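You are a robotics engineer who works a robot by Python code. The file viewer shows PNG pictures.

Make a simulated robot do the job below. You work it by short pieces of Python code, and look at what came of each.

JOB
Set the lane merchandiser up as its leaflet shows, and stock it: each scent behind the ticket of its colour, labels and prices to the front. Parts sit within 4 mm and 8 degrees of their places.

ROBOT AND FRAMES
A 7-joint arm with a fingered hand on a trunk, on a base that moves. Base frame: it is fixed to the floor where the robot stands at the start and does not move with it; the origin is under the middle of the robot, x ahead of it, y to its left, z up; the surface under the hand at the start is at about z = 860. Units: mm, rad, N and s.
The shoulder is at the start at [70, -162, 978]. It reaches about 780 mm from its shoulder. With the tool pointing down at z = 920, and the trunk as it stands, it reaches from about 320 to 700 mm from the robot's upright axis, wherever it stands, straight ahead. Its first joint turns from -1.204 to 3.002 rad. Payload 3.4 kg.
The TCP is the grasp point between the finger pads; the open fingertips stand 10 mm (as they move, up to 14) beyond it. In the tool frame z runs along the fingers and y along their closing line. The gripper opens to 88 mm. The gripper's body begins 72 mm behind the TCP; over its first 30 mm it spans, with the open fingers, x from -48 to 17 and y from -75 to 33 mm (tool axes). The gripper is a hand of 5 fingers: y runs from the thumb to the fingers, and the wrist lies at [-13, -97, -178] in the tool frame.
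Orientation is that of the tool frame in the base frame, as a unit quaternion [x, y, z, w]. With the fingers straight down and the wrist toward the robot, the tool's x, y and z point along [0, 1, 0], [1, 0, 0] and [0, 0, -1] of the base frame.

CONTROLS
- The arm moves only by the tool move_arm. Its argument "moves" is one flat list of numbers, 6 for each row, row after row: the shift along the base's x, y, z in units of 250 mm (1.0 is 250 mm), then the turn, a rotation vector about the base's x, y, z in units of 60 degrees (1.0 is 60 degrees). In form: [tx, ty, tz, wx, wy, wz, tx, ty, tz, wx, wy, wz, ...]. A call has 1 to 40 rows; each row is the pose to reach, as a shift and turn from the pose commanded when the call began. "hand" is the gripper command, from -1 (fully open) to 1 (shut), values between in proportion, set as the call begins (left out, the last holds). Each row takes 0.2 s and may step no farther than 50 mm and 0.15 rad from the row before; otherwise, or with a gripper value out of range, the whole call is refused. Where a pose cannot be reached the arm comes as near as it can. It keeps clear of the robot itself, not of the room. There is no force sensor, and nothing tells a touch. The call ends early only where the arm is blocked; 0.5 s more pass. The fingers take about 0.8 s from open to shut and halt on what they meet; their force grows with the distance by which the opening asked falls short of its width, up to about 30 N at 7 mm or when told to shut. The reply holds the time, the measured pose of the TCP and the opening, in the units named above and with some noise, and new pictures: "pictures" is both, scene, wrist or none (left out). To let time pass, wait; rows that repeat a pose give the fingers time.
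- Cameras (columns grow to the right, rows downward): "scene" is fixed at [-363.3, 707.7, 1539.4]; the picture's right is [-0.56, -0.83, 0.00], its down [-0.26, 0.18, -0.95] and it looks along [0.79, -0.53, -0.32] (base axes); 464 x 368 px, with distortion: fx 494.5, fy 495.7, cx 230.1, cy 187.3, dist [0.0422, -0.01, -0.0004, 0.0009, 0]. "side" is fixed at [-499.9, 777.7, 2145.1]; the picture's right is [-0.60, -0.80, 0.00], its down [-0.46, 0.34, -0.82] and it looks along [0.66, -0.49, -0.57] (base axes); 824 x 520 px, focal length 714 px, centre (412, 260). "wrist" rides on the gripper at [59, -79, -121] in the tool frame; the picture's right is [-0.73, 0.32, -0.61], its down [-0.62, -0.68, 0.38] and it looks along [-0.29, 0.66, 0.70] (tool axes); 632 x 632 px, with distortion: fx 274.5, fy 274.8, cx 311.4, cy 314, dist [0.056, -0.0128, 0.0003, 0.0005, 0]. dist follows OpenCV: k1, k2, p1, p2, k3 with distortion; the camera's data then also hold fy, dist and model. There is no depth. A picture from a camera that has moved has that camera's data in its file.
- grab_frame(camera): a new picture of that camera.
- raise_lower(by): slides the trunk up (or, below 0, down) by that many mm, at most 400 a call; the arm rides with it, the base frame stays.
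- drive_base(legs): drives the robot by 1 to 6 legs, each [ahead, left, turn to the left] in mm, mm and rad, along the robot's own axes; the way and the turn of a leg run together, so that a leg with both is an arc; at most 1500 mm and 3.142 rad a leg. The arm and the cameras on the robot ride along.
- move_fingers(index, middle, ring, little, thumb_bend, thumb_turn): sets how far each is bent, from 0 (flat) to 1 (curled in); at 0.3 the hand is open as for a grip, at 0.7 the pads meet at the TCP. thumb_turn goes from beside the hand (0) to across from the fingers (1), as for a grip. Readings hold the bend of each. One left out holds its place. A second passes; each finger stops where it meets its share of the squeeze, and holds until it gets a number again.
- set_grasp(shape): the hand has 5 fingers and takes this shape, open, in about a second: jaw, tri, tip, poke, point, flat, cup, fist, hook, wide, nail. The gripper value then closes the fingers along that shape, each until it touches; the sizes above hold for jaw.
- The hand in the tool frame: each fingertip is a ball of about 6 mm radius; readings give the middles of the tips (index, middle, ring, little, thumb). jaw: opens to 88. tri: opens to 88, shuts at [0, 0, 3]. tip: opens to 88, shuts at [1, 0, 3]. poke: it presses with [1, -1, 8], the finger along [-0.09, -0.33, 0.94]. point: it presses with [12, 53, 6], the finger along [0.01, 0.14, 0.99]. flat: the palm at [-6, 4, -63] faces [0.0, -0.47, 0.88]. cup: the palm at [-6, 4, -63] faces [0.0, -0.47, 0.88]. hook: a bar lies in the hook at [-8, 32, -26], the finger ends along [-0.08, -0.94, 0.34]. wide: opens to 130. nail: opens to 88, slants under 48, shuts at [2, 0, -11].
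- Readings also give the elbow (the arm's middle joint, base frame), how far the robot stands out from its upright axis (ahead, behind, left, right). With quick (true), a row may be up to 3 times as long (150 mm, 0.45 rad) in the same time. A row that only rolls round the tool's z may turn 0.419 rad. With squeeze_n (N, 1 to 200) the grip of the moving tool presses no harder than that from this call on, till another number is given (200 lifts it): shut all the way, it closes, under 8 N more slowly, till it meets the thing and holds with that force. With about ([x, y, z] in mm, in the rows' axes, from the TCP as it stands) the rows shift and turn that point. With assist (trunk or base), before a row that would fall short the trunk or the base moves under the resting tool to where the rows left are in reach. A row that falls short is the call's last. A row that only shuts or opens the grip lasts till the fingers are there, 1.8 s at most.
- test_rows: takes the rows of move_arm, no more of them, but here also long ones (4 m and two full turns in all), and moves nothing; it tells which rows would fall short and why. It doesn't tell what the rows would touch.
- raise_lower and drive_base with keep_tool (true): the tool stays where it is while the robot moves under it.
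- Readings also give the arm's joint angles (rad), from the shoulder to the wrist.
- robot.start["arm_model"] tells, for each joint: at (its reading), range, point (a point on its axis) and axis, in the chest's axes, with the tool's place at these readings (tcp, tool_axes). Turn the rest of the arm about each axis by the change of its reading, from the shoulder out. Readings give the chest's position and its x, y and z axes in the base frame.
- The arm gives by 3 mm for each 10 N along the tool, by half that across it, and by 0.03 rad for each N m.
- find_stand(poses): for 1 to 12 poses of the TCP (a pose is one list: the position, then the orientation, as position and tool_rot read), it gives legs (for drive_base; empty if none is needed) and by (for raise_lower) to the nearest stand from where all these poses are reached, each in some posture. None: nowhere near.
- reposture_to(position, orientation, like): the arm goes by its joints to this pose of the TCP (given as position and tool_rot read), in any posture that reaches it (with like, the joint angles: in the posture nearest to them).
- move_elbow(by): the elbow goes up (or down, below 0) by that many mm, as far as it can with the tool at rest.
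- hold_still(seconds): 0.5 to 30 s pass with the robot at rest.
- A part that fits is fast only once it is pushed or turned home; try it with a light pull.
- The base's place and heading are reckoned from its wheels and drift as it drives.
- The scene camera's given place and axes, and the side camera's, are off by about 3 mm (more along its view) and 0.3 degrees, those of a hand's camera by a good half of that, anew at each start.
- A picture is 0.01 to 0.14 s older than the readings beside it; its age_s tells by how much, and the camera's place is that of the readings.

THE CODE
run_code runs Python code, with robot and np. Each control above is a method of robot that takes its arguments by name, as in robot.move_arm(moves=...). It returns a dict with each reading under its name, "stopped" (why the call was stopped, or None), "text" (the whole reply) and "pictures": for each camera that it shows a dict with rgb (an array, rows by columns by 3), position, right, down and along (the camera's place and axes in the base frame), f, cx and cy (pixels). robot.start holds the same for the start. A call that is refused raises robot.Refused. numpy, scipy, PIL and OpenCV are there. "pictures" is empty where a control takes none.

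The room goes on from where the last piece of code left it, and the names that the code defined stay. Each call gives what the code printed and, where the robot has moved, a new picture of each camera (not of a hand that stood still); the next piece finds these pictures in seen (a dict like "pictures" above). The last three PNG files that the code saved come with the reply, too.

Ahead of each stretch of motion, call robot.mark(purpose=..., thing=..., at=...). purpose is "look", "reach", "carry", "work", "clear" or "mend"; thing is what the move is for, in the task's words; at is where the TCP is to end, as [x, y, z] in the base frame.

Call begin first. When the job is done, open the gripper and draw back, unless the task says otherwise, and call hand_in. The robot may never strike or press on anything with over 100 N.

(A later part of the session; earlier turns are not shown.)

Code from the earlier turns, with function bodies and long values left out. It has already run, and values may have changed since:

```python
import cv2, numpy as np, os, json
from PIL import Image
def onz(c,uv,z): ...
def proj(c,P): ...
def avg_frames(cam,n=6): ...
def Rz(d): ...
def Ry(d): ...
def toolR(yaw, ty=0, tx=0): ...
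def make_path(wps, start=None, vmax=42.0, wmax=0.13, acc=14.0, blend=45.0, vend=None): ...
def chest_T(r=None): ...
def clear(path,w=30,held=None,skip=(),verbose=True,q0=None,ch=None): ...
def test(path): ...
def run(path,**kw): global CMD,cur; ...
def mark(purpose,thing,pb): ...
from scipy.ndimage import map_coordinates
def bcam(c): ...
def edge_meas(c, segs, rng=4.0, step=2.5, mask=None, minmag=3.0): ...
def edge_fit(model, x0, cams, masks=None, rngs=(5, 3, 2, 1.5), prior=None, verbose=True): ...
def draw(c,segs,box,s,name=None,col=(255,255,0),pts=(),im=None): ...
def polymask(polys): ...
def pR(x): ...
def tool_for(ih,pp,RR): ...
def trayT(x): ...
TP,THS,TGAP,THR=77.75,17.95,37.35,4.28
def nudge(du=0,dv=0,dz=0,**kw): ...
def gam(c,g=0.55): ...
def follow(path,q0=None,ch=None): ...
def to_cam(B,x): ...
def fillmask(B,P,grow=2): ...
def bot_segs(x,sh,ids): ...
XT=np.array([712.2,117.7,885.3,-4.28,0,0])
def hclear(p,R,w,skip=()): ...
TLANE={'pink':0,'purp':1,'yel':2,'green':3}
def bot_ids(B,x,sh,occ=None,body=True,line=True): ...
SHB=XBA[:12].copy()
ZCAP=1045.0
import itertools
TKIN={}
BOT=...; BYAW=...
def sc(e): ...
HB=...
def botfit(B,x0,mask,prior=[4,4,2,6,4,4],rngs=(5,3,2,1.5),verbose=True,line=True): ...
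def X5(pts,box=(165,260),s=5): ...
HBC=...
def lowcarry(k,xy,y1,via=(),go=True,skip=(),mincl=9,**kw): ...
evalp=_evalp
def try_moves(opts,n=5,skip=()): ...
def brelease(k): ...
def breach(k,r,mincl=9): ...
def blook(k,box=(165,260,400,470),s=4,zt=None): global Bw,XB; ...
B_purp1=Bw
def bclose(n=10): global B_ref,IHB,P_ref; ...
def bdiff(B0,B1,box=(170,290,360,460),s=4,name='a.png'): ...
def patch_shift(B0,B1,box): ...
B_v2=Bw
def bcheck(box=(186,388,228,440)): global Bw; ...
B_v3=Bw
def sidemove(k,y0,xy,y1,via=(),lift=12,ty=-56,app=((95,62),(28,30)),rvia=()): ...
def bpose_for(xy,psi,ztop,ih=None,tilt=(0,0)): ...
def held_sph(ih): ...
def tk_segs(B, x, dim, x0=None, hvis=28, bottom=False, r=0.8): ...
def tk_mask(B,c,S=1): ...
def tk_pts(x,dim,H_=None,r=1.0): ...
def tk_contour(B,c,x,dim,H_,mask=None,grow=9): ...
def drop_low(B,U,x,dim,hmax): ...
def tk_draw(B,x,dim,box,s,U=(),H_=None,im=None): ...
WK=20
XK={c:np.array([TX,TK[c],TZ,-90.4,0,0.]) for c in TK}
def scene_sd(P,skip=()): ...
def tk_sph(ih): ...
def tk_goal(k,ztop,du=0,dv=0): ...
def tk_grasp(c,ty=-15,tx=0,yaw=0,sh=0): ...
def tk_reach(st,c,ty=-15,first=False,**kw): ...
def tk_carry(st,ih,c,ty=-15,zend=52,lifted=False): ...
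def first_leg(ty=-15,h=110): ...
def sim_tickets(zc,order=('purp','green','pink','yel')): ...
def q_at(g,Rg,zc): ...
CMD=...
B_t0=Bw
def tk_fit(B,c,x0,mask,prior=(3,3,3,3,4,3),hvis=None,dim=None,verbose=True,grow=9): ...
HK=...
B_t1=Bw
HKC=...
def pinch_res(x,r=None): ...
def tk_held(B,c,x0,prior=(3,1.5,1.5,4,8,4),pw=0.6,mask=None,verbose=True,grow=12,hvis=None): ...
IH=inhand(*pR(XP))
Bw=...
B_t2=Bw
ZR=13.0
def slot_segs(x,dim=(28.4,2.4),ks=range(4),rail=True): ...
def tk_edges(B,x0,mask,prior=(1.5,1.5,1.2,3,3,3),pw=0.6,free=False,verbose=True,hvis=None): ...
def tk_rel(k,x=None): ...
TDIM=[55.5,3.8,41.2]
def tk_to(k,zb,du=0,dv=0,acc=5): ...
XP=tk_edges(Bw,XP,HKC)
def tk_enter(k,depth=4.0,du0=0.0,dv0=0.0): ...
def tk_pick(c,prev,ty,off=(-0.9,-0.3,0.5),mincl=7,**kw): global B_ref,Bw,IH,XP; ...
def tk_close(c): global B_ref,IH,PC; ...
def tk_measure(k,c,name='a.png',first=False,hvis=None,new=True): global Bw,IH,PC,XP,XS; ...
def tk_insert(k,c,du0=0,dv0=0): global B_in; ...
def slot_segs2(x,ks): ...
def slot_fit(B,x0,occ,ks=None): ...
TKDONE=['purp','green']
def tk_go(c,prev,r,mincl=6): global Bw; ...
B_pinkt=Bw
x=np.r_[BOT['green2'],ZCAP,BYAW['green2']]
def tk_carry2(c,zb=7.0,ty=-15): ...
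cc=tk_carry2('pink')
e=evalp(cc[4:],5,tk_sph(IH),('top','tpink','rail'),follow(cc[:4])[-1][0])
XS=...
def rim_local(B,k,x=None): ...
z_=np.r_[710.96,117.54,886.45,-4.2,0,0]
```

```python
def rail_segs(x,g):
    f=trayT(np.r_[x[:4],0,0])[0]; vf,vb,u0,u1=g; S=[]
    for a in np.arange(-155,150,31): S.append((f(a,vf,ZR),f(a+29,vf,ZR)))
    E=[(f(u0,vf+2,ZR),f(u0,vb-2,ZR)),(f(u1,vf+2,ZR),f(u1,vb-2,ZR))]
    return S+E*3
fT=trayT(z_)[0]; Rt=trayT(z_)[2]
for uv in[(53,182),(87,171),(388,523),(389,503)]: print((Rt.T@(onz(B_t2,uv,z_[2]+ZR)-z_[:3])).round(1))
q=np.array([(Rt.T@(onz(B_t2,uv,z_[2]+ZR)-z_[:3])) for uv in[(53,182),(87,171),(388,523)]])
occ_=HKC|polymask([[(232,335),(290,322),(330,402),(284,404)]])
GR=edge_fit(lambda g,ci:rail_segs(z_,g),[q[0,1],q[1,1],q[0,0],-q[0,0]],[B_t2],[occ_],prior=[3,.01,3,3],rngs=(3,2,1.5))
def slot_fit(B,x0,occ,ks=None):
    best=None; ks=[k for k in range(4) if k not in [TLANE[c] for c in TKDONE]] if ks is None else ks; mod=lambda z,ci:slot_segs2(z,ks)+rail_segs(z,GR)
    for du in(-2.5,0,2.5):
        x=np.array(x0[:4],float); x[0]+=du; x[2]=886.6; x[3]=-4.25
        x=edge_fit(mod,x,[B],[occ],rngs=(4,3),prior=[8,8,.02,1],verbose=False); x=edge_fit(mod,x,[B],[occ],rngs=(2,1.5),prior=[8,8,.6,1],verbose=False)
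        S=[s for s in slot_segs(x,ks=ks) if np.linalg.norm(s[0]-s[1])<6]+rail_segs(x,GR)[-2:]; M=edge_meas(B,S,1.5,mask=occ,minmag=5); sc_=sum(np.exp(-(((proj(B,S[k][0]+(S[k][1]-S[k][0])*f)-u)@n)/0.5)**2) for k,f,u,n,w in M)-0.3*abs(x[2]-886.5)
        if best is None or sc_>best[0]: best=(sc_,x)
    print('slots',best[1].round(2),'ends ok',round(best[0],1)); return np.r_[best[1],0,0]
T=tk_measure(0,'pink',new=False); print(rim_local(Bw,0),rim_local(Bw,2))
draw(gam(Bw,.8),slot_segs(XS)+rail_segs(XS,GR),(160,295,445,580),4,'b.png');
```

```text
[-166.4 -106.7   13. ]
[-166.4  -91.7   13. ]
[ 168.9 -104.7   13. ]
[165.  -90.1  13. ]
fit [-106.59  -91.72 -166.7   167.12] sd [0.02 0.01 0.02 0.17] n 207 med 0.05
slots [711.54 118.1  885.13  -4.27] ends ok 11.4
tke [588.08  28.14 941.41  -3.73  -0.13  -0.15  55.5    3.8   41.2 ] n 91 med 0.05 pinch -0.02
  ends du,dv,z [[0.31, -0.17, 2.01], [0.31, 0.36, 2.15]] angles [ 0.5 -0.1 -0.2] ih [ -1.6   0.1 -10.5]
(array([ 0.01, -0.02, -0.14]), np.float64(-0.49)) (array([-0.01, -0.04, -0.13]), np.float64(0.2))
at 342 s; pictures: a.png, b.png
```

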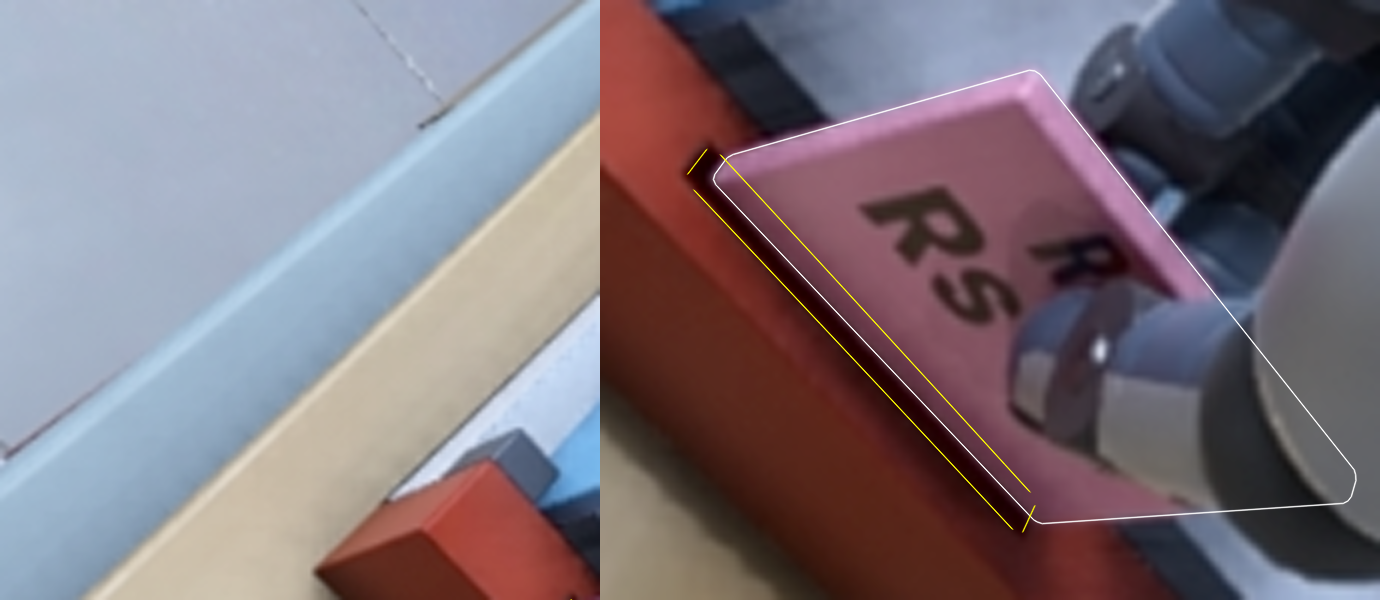

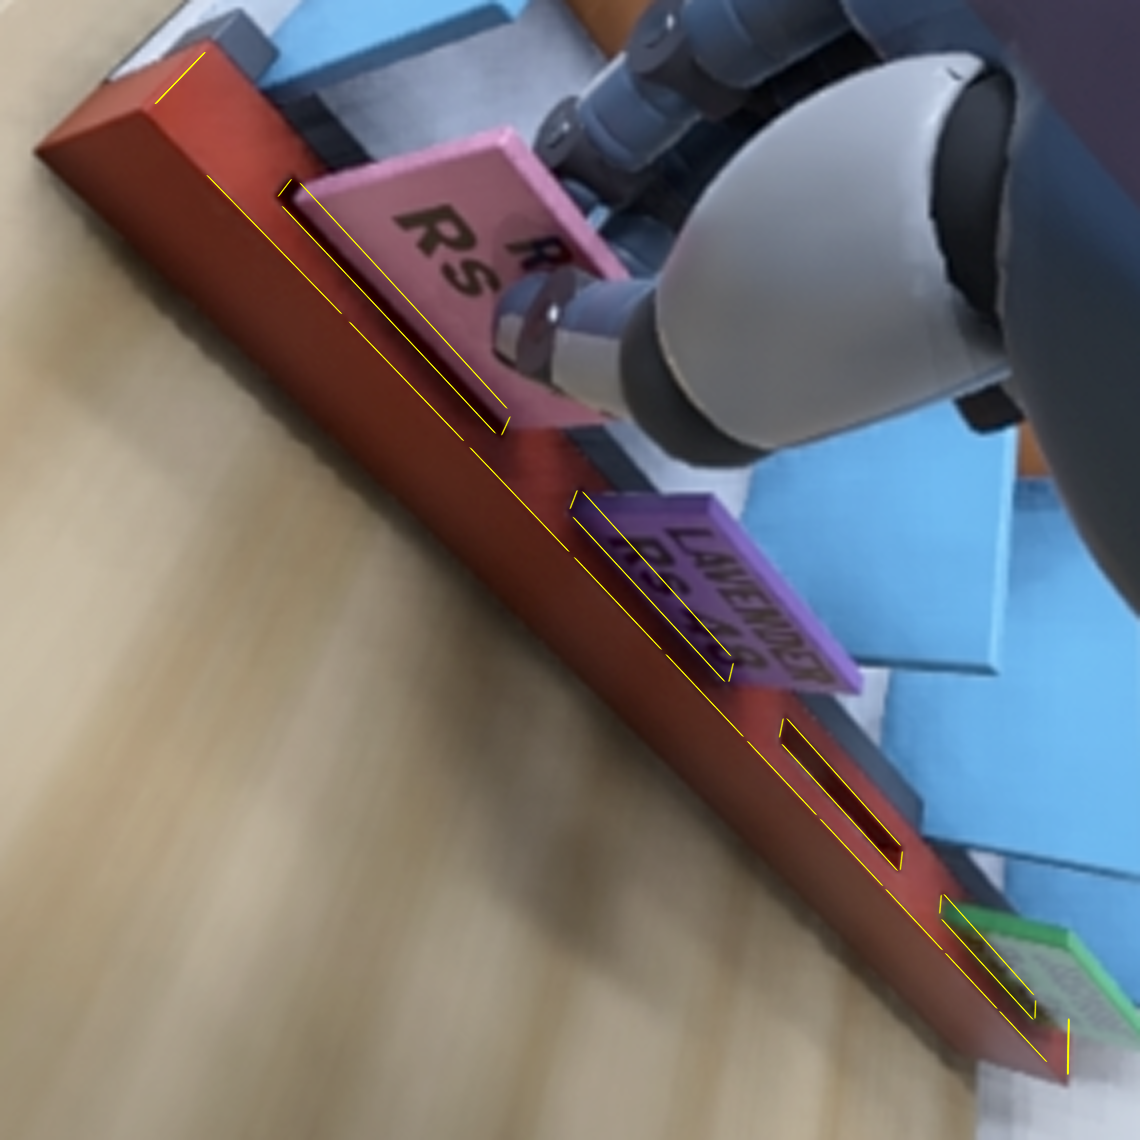

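```python
tk_insert(0,'pink',du0=-0.1)
```

```text
shift [-0.41 -0.1 ]
t 343.3 stop None b [588.5  28.8 925.4] err [1.5 0.2 0.1] [ 0.29 -0.4  -0.08] w 2.5 q [ 1.32  0.56 -2.04  2.05  0.4  -0.65  0.63] el [ 583. -307. 1210.] ch 1290.2
slots [711.69 118.25 885.72  -4.28] ends ok 10.2
tke [589.36  28.15 932.86  -5.05  -0.07   3.92  55.5    3.8   41.2 ] n 50 med 0.05 pinch 0.41
  ends du,dv,z [[-1.4, 0.5, -5.07], [-1.53, -0.26, -8.87]] angles [-0.8 -0.1  3.9] ih [-2.9 -0.4 -7. ]
shift [ 2.83 -0.17  0.92]
at 343 s; pictures: scene, wrist, side, a.png
```

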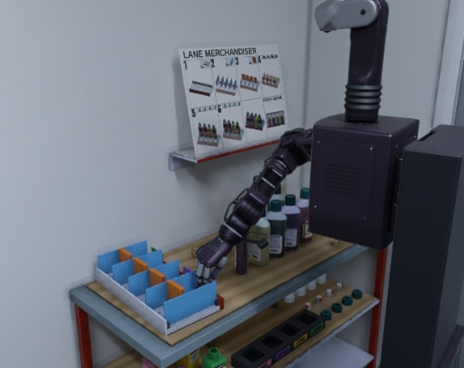

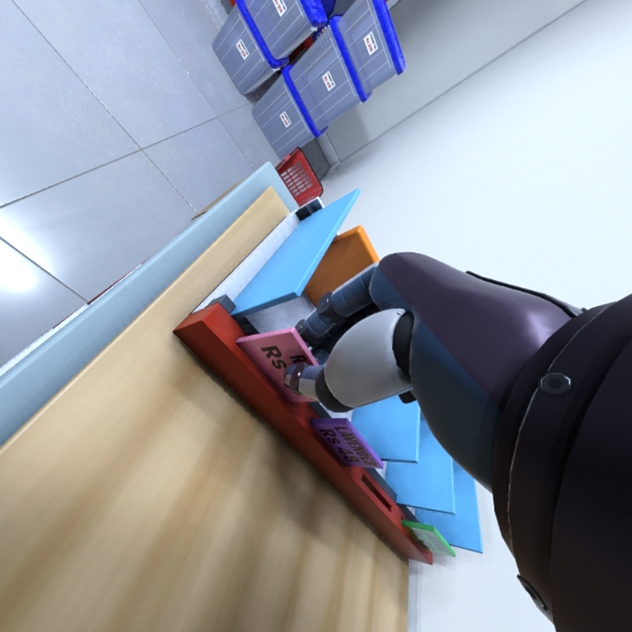

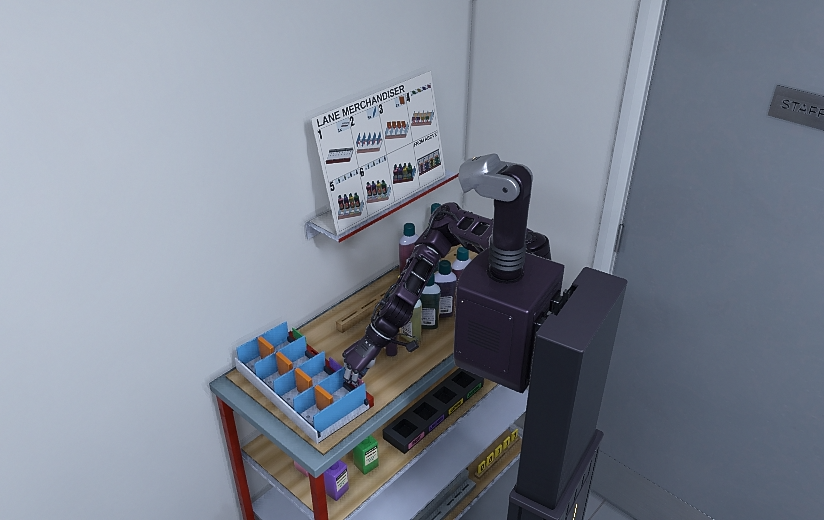

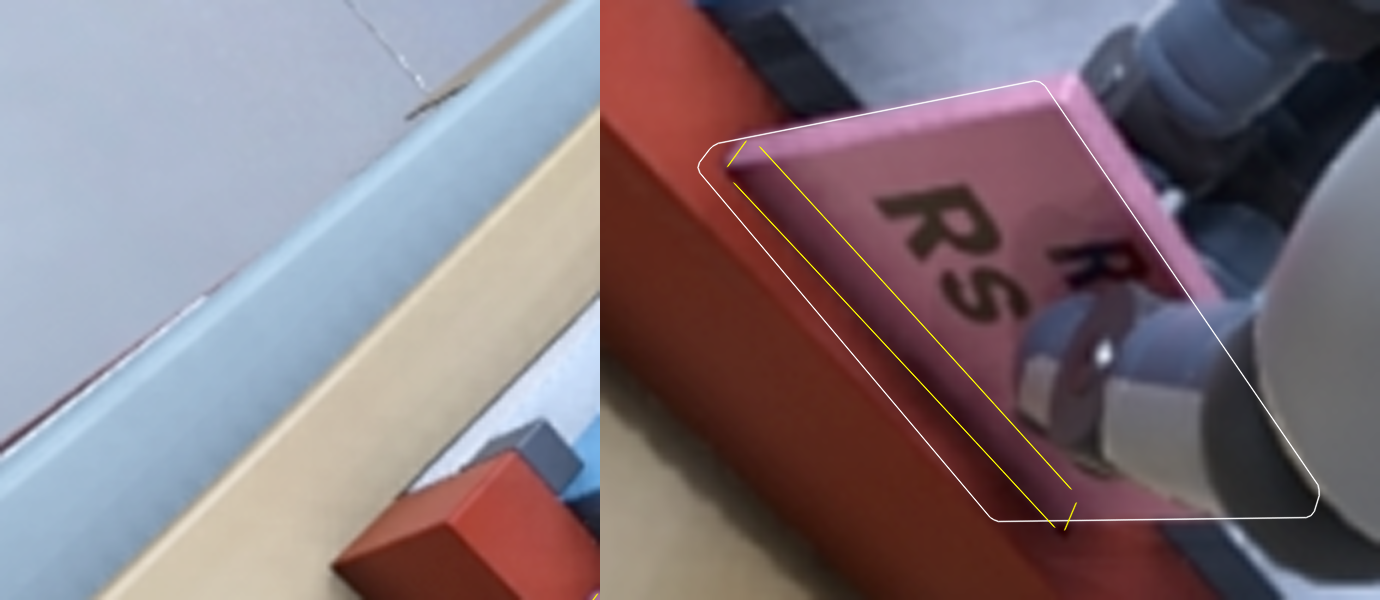

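```python
x0=XP.copy(); x0[:3]+=pR(XP)[1]@[0,0,3.5]
XP=tk_edges(Bw,x0,HKC,hvis=36); PC=to_cam(Bw,XP); print(*[a.round(2).tolist() for a in tk_rel(0)])
im=tk_draw(Bw,XP,TDIM,(215,315,345,415),9); draw(Bw,slot_segs(XS),(215,315,345,415),9,'a.png',im=im);
```

```text
tke [589.79  28.29 936.17  -5.22  -0.04   3.95  55.5    3.8   41.2 ] n 51 med 0.06 pinch 0.22
[[-0.99, 0.78, -1.75], [-1.13, -0.13, -5.57]] [-0.94, -0.04, 3.95]
at 343 s; pictures: a.png
```

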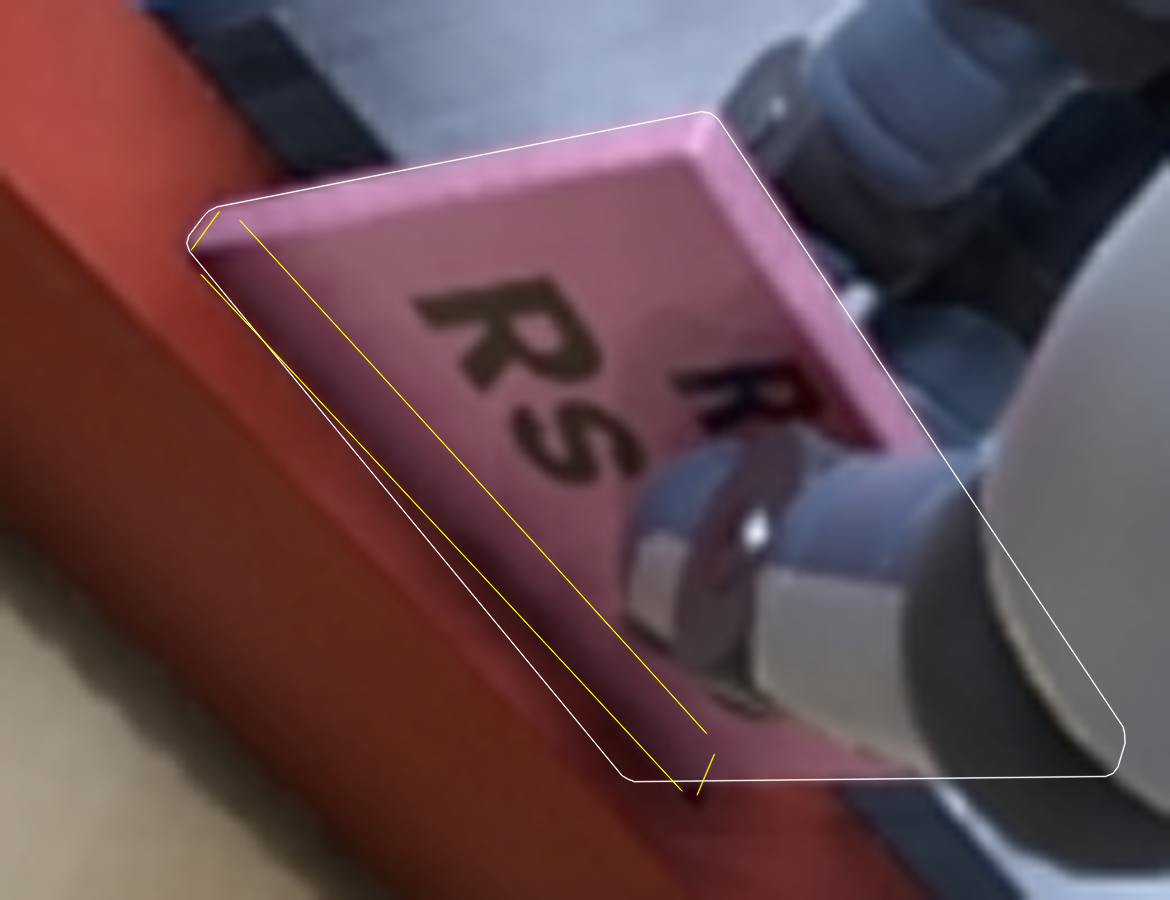

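```python
B0=Bw; Rt=Rz(XS[3]); R=Rz(0.7)@Rt@Ry(-3)@Rt.T@CMD[1]; p=CMD[0]+Rt@[-0.3,-0.5,0]
mark('mend','Rose ticket',CMD[0]-[0,0,4]); run([(p+[0,0,2.2],R),(p+[0,0,1.6],R),(p-[0,0,1.0],R),(p-[0,0,3.5],R)])
print(patch_shift(B0,bcam(avg_frames('wrist',2)),(255,330,292,365))); T=tk_measure(0,'pink',hvis=31)
```

```text
t 345.2 stop None b [587.   27.3 921.6] err [ 0.4 -0.9 -0.2] [ 0.17  0.18 -0.25] w 2.2 q [ 1.29  0.56 -2.03  2.06  0.34 -0.68  0.62] el [ 580. -308. 1205.] ch 1290.2
[-1.5   0.33  0.85]
slots [711.76 117.55 886.36  -4.25] ends ok 10.1
tke [587.37  27.16 930.71  -3.99  -0.74  -0.3   55.5    3.8   41.2 ] n 44 med 0.06 pinch 0.02
  ends du,dv,z [[-0.5, -0.93, -9.99], [-0.5, -0.67, -9.7]] angles [ 0.3 -0.7 -0.3] ih [-3.1  0.2 -8.6]
at 345 s; pictures: scene, wrist, side, a.png
```

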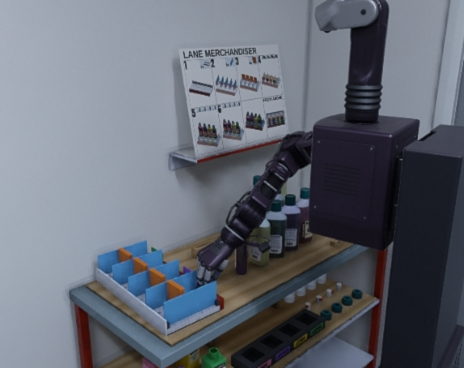

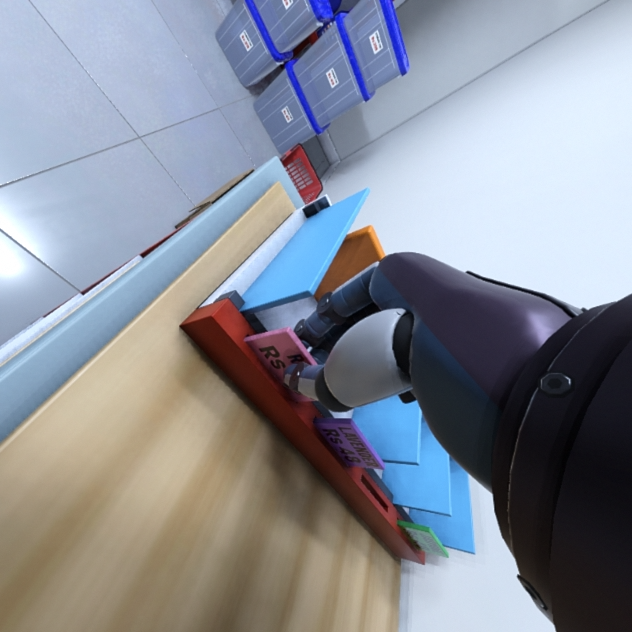

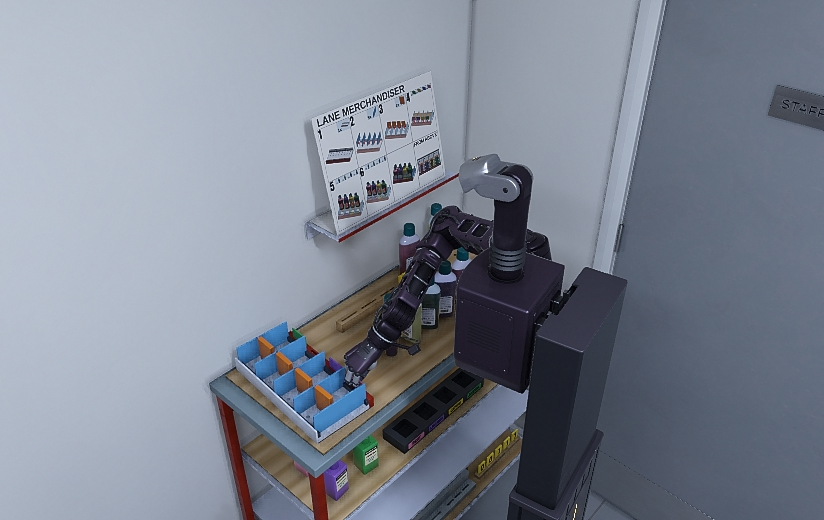

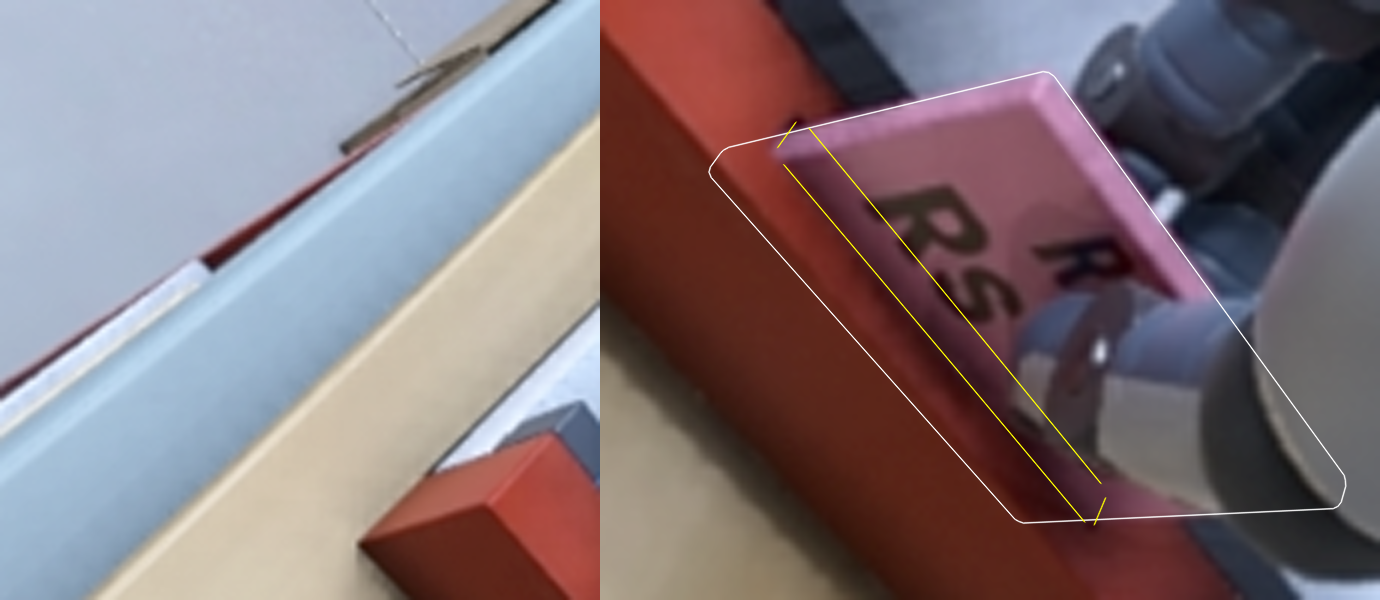

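```python
B0=Bw; mark('work','Rose ticket',CMD[0]-[0,0,3]); nudge(du=0.4,dv=0.5,dz=-5.2,acc=3); T=tk_measure(0,'pink',hvis=25); print(patch_shift(B0,Bw,(255,330,292,365)))
print(BOT['green2'],BYAW['green2'],BOT['pink2'],BYAW['pink2'])
for B,nm in((B_purp1,'purp1'),(B_v2,'v2'),(B_t0,'t0'),(B_pinkt,'pinkt'),(B_v3,'v3')):
    for k in('pink2','green2'):
        print(nm,k,proj(B,[np.r_[BOT[k],ZCAP],np.r_[BOT[k],870]]).round().tolist())
o,Rch=chest_T()
for ty in(-15,-20,-25,-30):
  for sh in(0,6,12):
    row=[]
    for yaw,tx in((0,0),(0,-6),(-10,0),(-20,0)):
        g,Rg=tk_grasp('yel',ty,tx,yaw,sh); v=[]
        for dz in(0,30):
            d=hclear(g+[0,0,dz],Rg,WK,('top','tyel','bar')); k=min(d,key=d.get); v.append('%3d %-6s'%(d[k],k))
        row.append(' '.join(v))
    print(ty,sh,' | '.join(row))
```

```text
t 346.1 stop None b [586.9  28.3 917.1] err [-0.1 -0.4  0.5] [ 0.17  0.07 -0.37] w 1.4 q [ 1.28  0.56 -2.02  2.05  0.33 -0.68  0.62] el [ 576. -306. 1200.] ch 1290.7
slots [711.91 117.87 885.89  -4.38] ends ok 11.4
tke [587.23  28.55 928.78  -4.81  -1.35  -0.73  55.5    3.8   41.2 ] n 39 med 0.06 pinch -0.12
  ends du,dv,z [[-0.34, -0.26, -11.65], [-0.35, -0.66, -10.94]] angles [-0.4 -1.3 -0.7] ih [ -3.9   0.6 -11. ]
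[ 1.33 -0.17  0.97]
[736.9, -408.5] 180.9 [836.0, -431.3] -13.9
purp1 pink2 [[527.0, 696.0], [311.0, 589.0]]
purp1 green2 [[-10000.0, -10000.0], [198.0, 640.0]]
v2 pink2 [[395.0, 217.0], [298.0, 291.0]]
v2 green2 [[380.0, 276.0], [271.0, 343.0]]
t0 pink2 [[593.0, 524.0], [395.0, 487.0]]
t0 green2 [[641.0, 702.0], [375.0, 592.0]]
pinkt pink2 [[621.0, 435.0], [354.0, 423.0]]
pinkt green2 [[-10000.0, -10000.0], [308.0, 545.0]]
v3 pink2 [[460.0, 297.0], [351.0, 344.0]]
v3 green2 [[448.0, 352.0], [322.0, 390.0]]
-15 0   3 pink2   10 pink2  |   0 green2   6 green2 |   2 pink2   13 pink2  |   4 pink2    9 pink2 
-15 6   8 pink2   14 pink2  |   6 green2  11 green2 |   7 pink2   16 pink2  |   7 pink2   15 pink2 
-15 12  13 pink2   18 pink2  |  12 green2  16 green2 |  12 pink2   20 pink2  |  12 pink2   21 pink2 
-20 0   9 pink2   13 pink2  |  10 green2  14 green2 |   7 pink2   15 pink2  |   6 pink2   11 pink2 
-20 6  14 pink2   17 pink2  |  11 green1  19 green2 |  12 pink2   19 pink2  |  11 pink2   17 pink2 
-20 12  19 pink2   22 pink2  |   9 green1  24 green2 |  17 pink2   23 pink2  |  16 pink2   23 pink2 
-25 0  14 pink2   16 pink2  |   5 green1  17 green2 |  12 pink2   16 pink2  |  10 pink2   13 pink2 
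-25 6  19 pink2   21 pink2  |   3 green1  21 green2 |  17 pink2   21 pink2  |  15 pink2   18 pink2 
-25 12  22 green1  25 pink2  |   2 green1  25 green2 |  22 pink2   26 pink2  |  21 pink2   24 pink2 
-30 0  17 green1  20 pink2  |  -1 green1  18 green2 |  16 pink2   17 pink2  |  14 pink2   14 pink2 
-30 6  17 green1  24 pink2  |  -2 green1  22 green1 |  21 pink2   23 pink2  |  20 pink2   19 pink2 
-30 12  18 green1  29 green2 |  -2 green1  22 green1 |  27 pink2   29 pink2  |  25 pink2   25 pink2
at 346 s; pictures: scene, wrist, side, a.png
```

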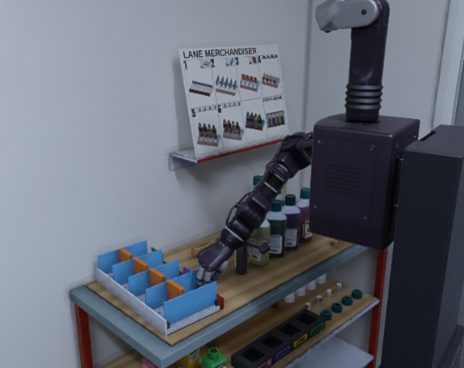

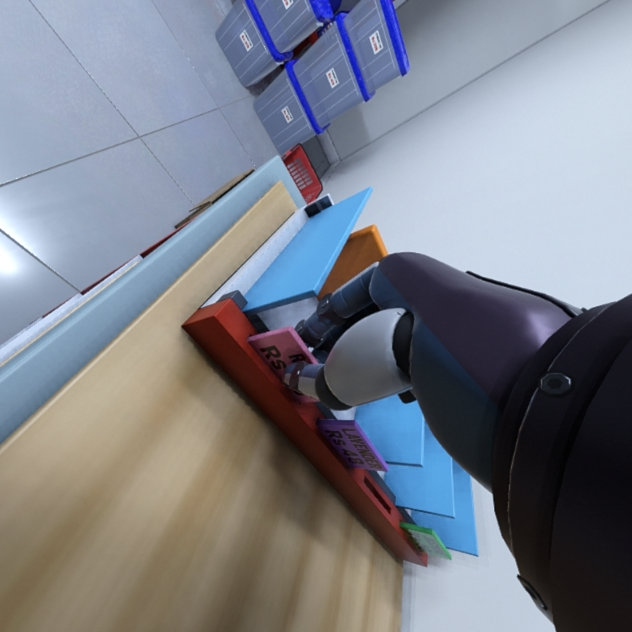

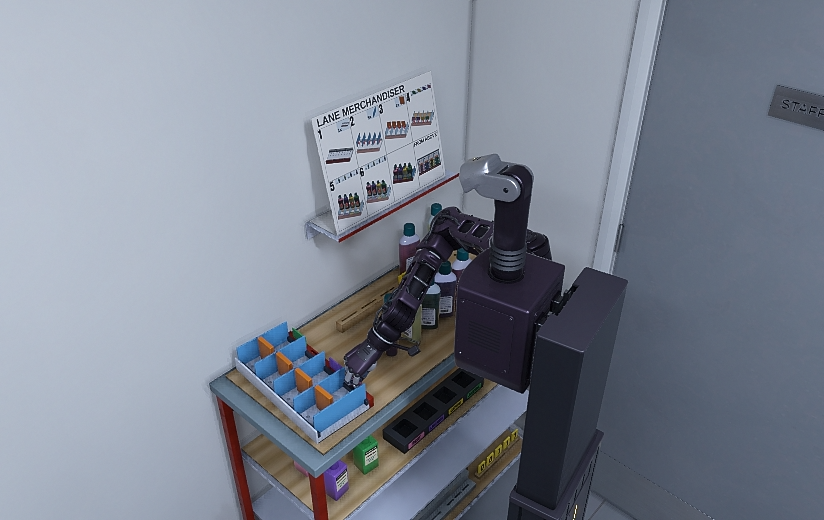

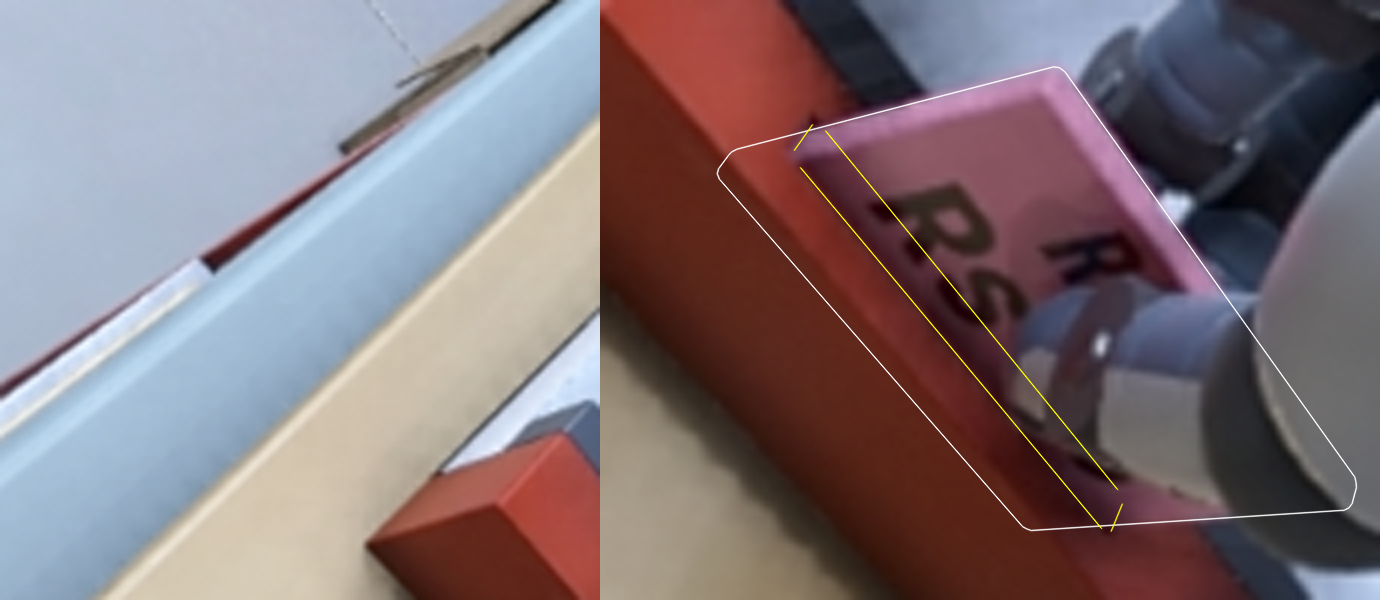

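```python
TKDONE=['purp','green','pink']
def multi_bot(k,Bs,occs,x0=None,prior=[4,4,.5,10]):
    x=np.r_[BOT[k],ZCAP,BYAW[k]] if x0 is None else np.array(x0,float)
    for rg in((4,3),(2,1.5)):
        ids=[bot_ids(B,x,SHB,m) for B,m in zip(Bs,occs)]; x=edge_fit(lambda x,ci:bot_segs(x,SHB,ids[ci]),x,Bs,occs,prior=prior,rngs=rg,verbose=rg[0]==2)
    return x
def occ_for(B,k,base,others):
    m=base.copy()
    for pts in others: m|=fillmask(B,pts,3)
    return m
rackpts=np.array(list(itertools.product((787,812),(-411,-108),(865,898))),float); ytk=tk_pts(XK['yel'],TDIM,30); ptk=tk_pts(np.r_[799,-297.3,927.5,-90,0,0],TDIM,30)
Bs=[B_purp1,B_v2,B_pinkt,B_t0]; oc=[occ_for(B,'pink2',HB|HBC,[rackpts,ytk]) for B in Bs]
for y0 in(-14,0): xp=multi_bot('pink2',Bs,oc,[837,-431.5,ZCAP,y0])
Bg=[B_pinkt,B_t0,B_t1]; xg=multi_bot('green2',Bg,[HK]*3)
ims=[draw(gam(B_purp1,.7),bot_segs(xp,SHB,bot_ids(B_purp1,xp,SHB)),(260,472,500,632),3),draw(gam(B_v2,.7),bot_segs(xp,SHB,bot_ids(B_v2,xp,SHB)),(220,170,460,330),3),draw(gam(B_pinkt,.7),bot_segs(xg,SHB,bot_ids(B_pinkt,xg,SHB))+bot_segs(xp,SHB,bot_ids(B_pinkt,xp,SHB)),(262,392,622,632),2),draw(gam(B_t0,.7),bot_segs(xg,SHB,bot_ids(B_t0,xg,SHB))+bot_segs(xp,SHB,bot_ids(B_t0,xp,SHB)),(340,452,580,612),3)]
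Image.fromarray(np.vstack([np.hstack(ims[:2]),np.hstack(ims[2:])])).save('a.png')
```

```text
fit [ 833.7  -429.97 1046.98  -13.7 ] sd [0.08 0.08 0.08 0.24] n 325 med 0.3
fit [ 836.24 -431.   1045.98   -7.35] sd [0.1  0.08 0.07 0.27] n 293 med 0.22
fit [ 736.31 -408.26 1045.62  184.08] sd [0.08 0.2  0.06 0.52] n 293 med 0.43
at 346 s; pictures: a.png
```

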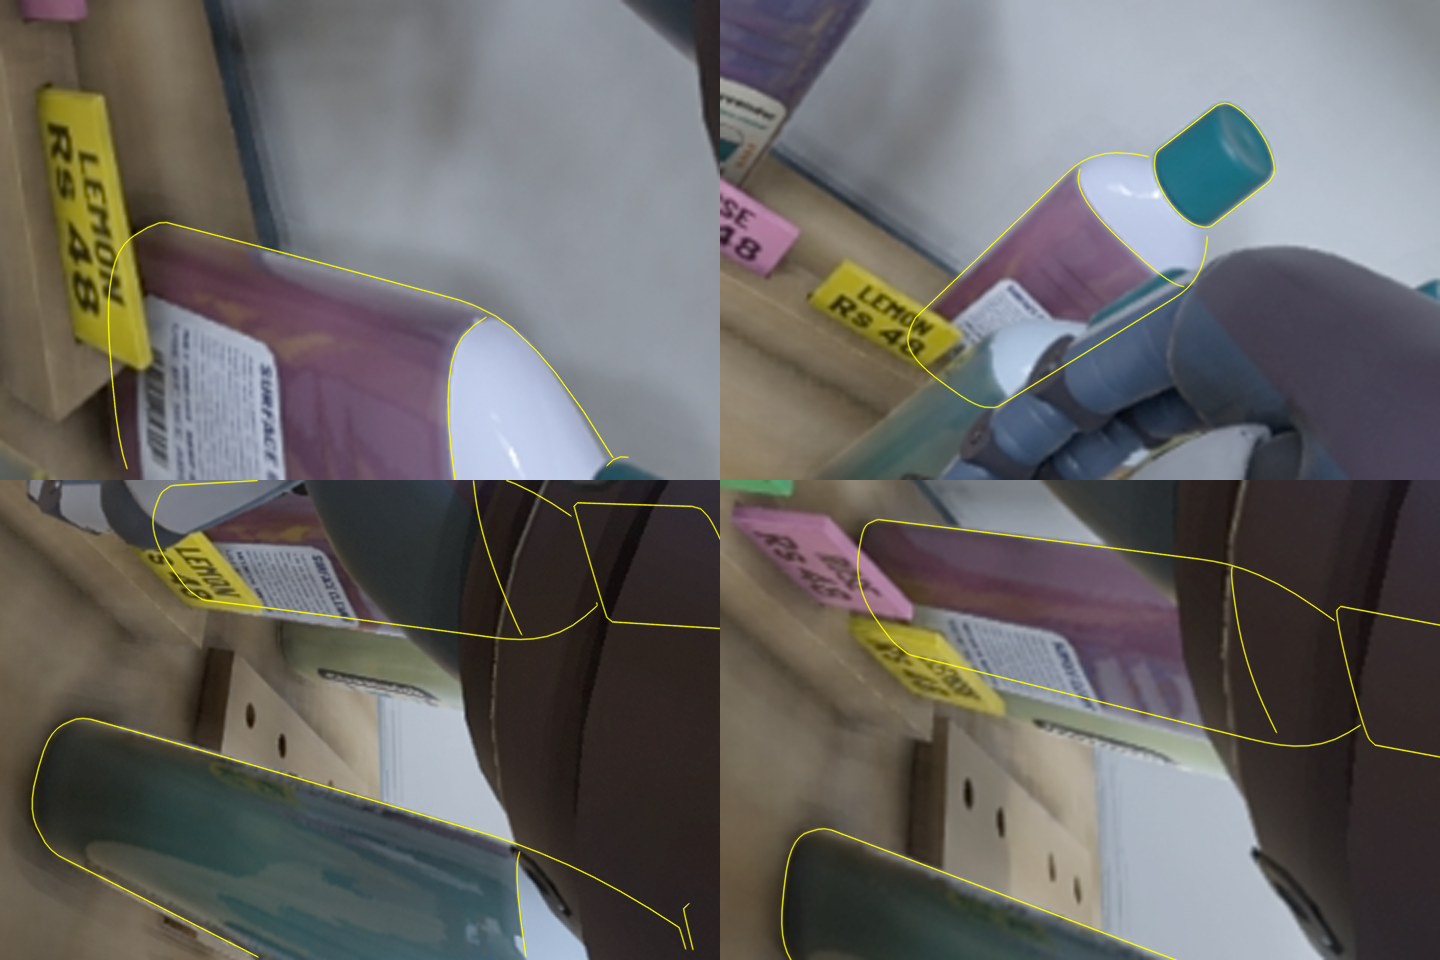

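```python
BOT['pink2']=[836,-431]; BYAW['pink2']=-10; BOT['green2']=[736.5,-408.3]; BYAW['green2']=183
p=CMD[0]; cand=[]
for ty in(-20,-23,-26):
  for sh in(0,3):
    g,Rg=tk_grasp('yel',ty,0,0,sh); g=g+[-0.3,0,0.5]
    r=make_path([(p+[0,0,30],CMD[1],10),(np.array([p[0]+30,-16,972.]),toolR(70,-16),35),(np.array([778,-90,974.]),toolR(20,-15),60),(g+[-2,90,42],toolR(0,ty+3),40),(g+[0,12,20],Rg,10),(g,Rg)],acc=12,vend=(25,10))
    e=evalp(r[2:],WK,None,('top','tyel','bar'),follow(r[:2])[-1][0])
    pp,RR=pR(XK['yel']+[0,0,0,-4,0,0]); ih=(Rg.T@(pp-g),Rg.T@RR); s,Rs=tool_for(ih,*tk_goal(2,13+TDIM[2]+7)); s2,_=tool_for(ih,*tk_goal(2,42)); P0=[(g+[0,0,dz],Rg) for dz in(3,10)]; o=[]
    for t2 in(-14,-8,ty):
        cc=P0+make_path([(np.r_[g[:2],945],Rg,10),(np.array([794,g[1]+80,958.]),toolR(0,ty+3),40),(np.array([782,-115,968.]),toolR(14,-15),50),(np.array([750,-42,960.]),toolR(60,t2),35),(s+[0,-12,10],toolR(88,(t2+ty)/2),10),(s,Rs)],start=P0[-1],acc=11,vend=(16,10))
        e2=evalp(cc[2:],5,tk_sph(ih),('top','tyel','rail','bar'),e['qe']); o.append('--' if e2 is None else 'cl %d %s m %.2f dq %.2f q5 %.1f q6 %.2f'%(e2['cl'],e2['k'],e2['m'],e2['dq'],e2['qe'][4],e2['qe'][5]))
    d=hclear(s2,Rs,WK,('top','tyel','rail')); k=min(d,key=d.get); print(ty,sh,'reach cl %d %s m %.2f'%(e['cl'],e['k'],e['m']),'seat',round(d[k]),k,*o,sep=' | '); cand.append(((ty,sh),r))
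```

```text
-20 | 0 | reach cl 9 pink2 m 0.27 | seat | 5 | div2 | cl 10 pink2 m 0.25 dq 0.18 q5 1.2 q6 -0.20 | cl 10 pink2 m 0.25 dq 0.25 q5 1.2 q6 -0.30 | cl 10 pink2 m 0.21 dq 0.13 q5 1.1 q6 -0.12
-20 | 3 | reach cl 11 pink2 m 0.27 | seat | 3 | div2 | cl 10 div2 m 0.25 dq 0.16 q5 1.2 q6 -0.22 | cl 10 div2 m 0.26 dq 0.24 q5 1.2 q6 -0.31 | cl 10 div2 m 0.24 dq 0.12 q5 1.0 q6 -0.14
-23 | 0 | reach cl 11 pink2 m 0.25 | seat | 2 | div2 | cl 11 div2 m 0.25 dq 0.14 q5 1.0 q6 -0.28 | cl 11 div2 m 0.24 dq 0.24 q5 1.0 q6 -0.34 | cl 11 div2 m 0.24 dq 0.12 q5 0.8 q6 -0.21
-23 | 3 | reach cl 12 tpink m 0.25 | seat | 1 | div2 | cl 9 div2 m 0.24 dq 0.14 q5 0.9 q6 -0.29 | cl 9 div2 m 0.24 dq 0.22 q5 1.0 q6 -0.35 | cl 9 div2 m 0.24 dq 0.12 q5 0.8 q6 -0.22
-26 | 0 | reach cl 12 tpink m 0.23 | seat | 0 | div2 | cl 10 div2 m 0.23 dq 0.13 q5 0.8 q6 -0.33 | cl 10 div2 m 0.23 dq 0.24 q5 0.8 q6 -0.38 | cl 10 div2 m 0.23 dq 0.13 q5 0.6 q6 -0.27
-26 | 3 | reach cl 12 tpink m 0.23 | seat | -2 | div2 | cl 7 div2 m 0.23 dq 0.12 q5 0.8 q6 -0.34 | cl 7 div2 m 0.23 dq 0.24 q5 0.8 q6 -0.39 | cl 7 div2 m 0.23 dq 0.12 q5 0.6 q6 -0.28
at 346 s; pictures: none, as the robot has not moved
```

```python
d=tk_go('yel','pink',cand[0][1])
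```

```text
{'cl': 9, 'k': 'pink2', 'm': np.float64(0.27), 'dq': np.float64(0.09), 'q2': np.float64(1.05), 'n': 20, 'qe': array([ 1.27,  1.04, -1.86,  1.46,  0.58, -0.85,  1.09])}
rows 22 clear: hand-tpink 6@0, hand-div0 7@0, hand-pink2 9@21, hand-bar 10@21, hand-rail 13@0, hand-green2 15@21
  min margin 0.27, max dq 0.09 q end [ 1.27  1.04 -1.86  1.46  0.58 -0.85  1.09] elbow [ 508. -431. 1230.]
  test: every row is in reach
t 347.4 stop None b [587.2  27.8 915.6] err [ 0.2 -0.9 -1. ] [ 0.18  0.18 -0.36] w 22.3 q [ 1.28  0.56 -2.03  2.05  0.33 -0.68  0.62] el [ 579. -308. 1200.] ch 1290.7
  tips [[7.3, 15.4, 3.2], [-7.3, 15.7, 2.5], [-20.9, -6.2, -47.2], [-30.3, -7.6, -54.3], [-0.1, -17.1, 2.5]] [0.61, 0.61, 0.96, 0.98, 0.59, 1.0]
t 352.6 stop None b [ 799.6 -369.5  918. ] err [ 1.4  1.3 -1.3] [ 0.12 -0.03 -0.07] w 22.3 q [ 1.24  1.05 -1.81  1.47  0.56 -0.87  1.08] el [ 506. -429. 1227.] ch 1291.8
tke [ 799.   -372.84  927.67  -90.35   -0.13   -0.04   55.5     3.8    41.2 ] n 20 med 0.11 pinch 0.24
in tool [-2.6 -0.6 -0.1]
at 353 s; pictures: scene, wrist, side, a.png
```

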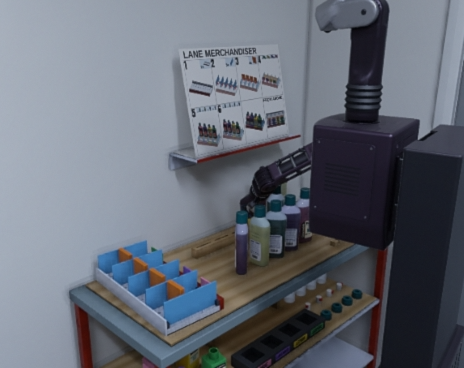

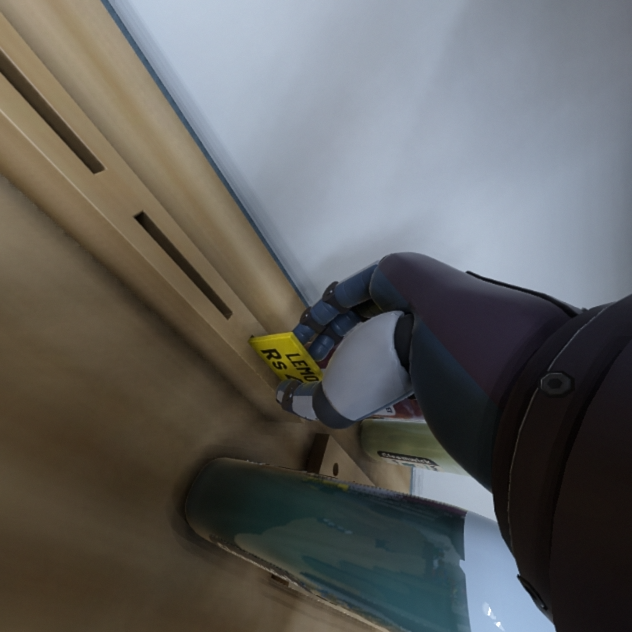

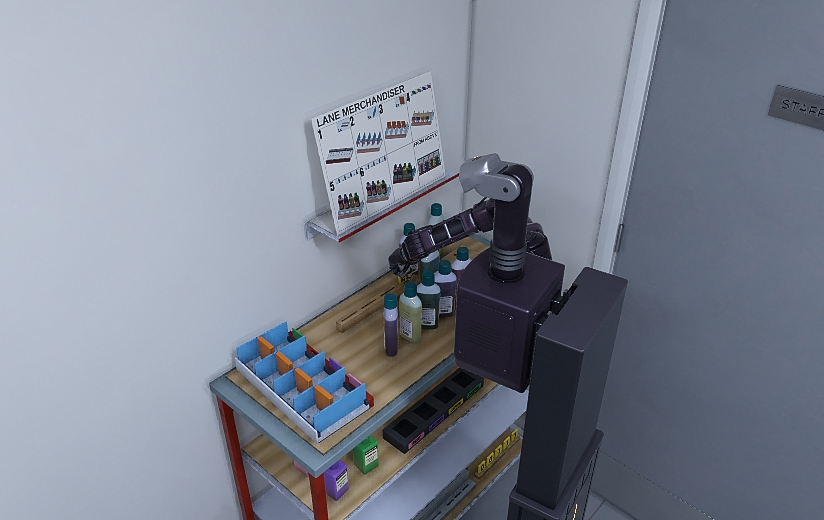

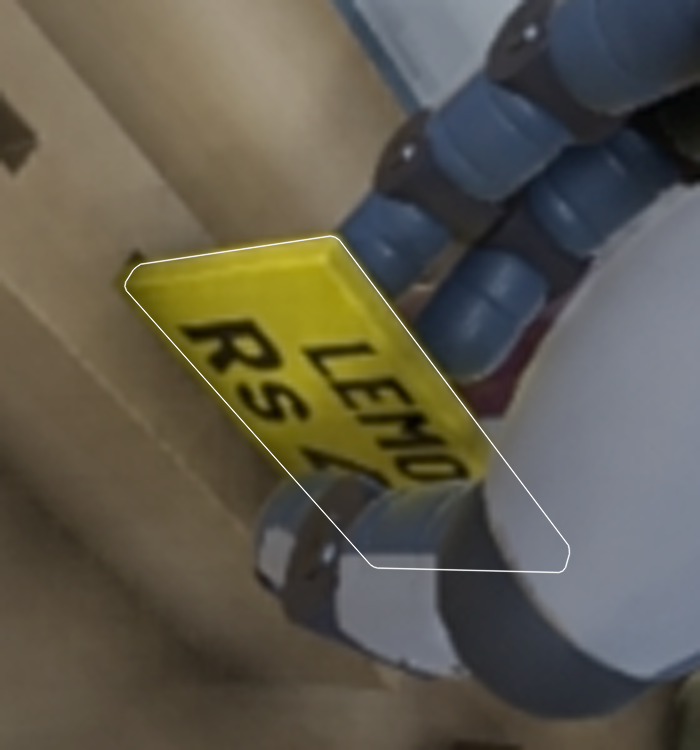

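```python
tk_close('yel'); ty=-20; t2=-10; p=CMD[0]; s,Rs=tool_for(IH,*tk_goal(2,13+TDIM[2]+6.5)); P0=[(p+[0,0,dz],CMD[1]) for dz in(3,10)]
cc=P0+make_path([(np.r_[p[:2],945],CMD[1],10),(np.array([794,p[1]+80,958.]),toolR(0,ty+3),40),(np.array([782,-115,968.]),toolR(14,-15),50),(np.array([750,-42,960.]),toolR(60,t2),35),(s+[0,-12,10],toolR(88,(t2+ty)/2),10),(s,Rs)],start=P0[-1],acc=11,vend=(16,10))
e=evalp(cc[3:],5,tk_sph(IH),('top','tyel','rail'),follow(cc[:3])[-1][0]); print(e); clear(cc,5,tk_sph(IH),('top','tyel','bar'))
if e['cl']>=8 and e['m']>0.13 and test(cc):
    mark('carry','Lemon ticket',cc[-1][0]-[0,0,19]); run(cc); TKIN['yel']=1
    XS=np.r_[XT[:4],0,0]; T=tk_measure(2,'yel',first=True); print(rim_local(Bw,2))
```

```text
t 354.1 stop None b [ 800.  -369.6  918.2] err [ 1.8  1.1 -1.1] [ 0.12 -0.03 -0.07] w 2.0 q [ 1.24  1.05 -1.81  1.47  0.56 -0.87  1.08] el [ 506. -432. 1229.] ch 1291.8
  tips [[7.2, 3.6, 4.6], [-6.7, 4.9, 2.4], [-21.4, -6.1, -48.7], [-29.5, -7.2, -53.3], [0.6, -7.9, 1.1]] [0.7, 0.71, 0.96, 0.97, 0.67, 1.0]
[-6.2 -0.6 -7.8]
{'cl': 10, 'k': 'div2', 'm': np.float64(0.24), 'dq': np.float64(0.22), 'q2': np.float64(1.08), 'n': 21, 'qe': array([ 1.48,  0.48, -2.09,  1.52,  1.24, -0.3 , -0.2 ])}
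rows 24 clear: held-rail 6@23, hand-pink2 9@0, hand-div2 10@23, held-div2 11@23, held-div3 11@23, hand-green2 15@0
  min margin 0.24, max dq 0.22 q end [ 1.48  0.48 -2.09  1.52  1.24 -0.3  -0.2 ] elbow [ 599. -281. 1250.]
  test: every row is in reach
t 359.3 stop None b [740.5  16.3 937.8] err [ 0.9 -0.4  0.6] [ 0.33  0.05 -0.01] w 1.5 q [ 1.48  0.48 -2.09  1.53  1.23 -0.3  -0.2 ] el [ 598. -279. 1247.] ch 1290.1
slots [712.65 118.27 885.9   -4.34] ends ok 4.7
tke [742.54  17.11 947.1    1.41  -4.3    0.49  55.5    3.8   41.2 ] n 90 med 0.08 pinch -0.18
  ends du,dv,z [[-1.33, -5.38, 7.36], [-1.6, 0.14, 6.88]] angles [ 5.7 -4.3  0.5] ih [-5.1  0.8 -8.1]
(array([-0.24,  0.07,  0.09]), np.float64(-0.01))
at 359 s; pictures: scene, wrist, side, a.png
```

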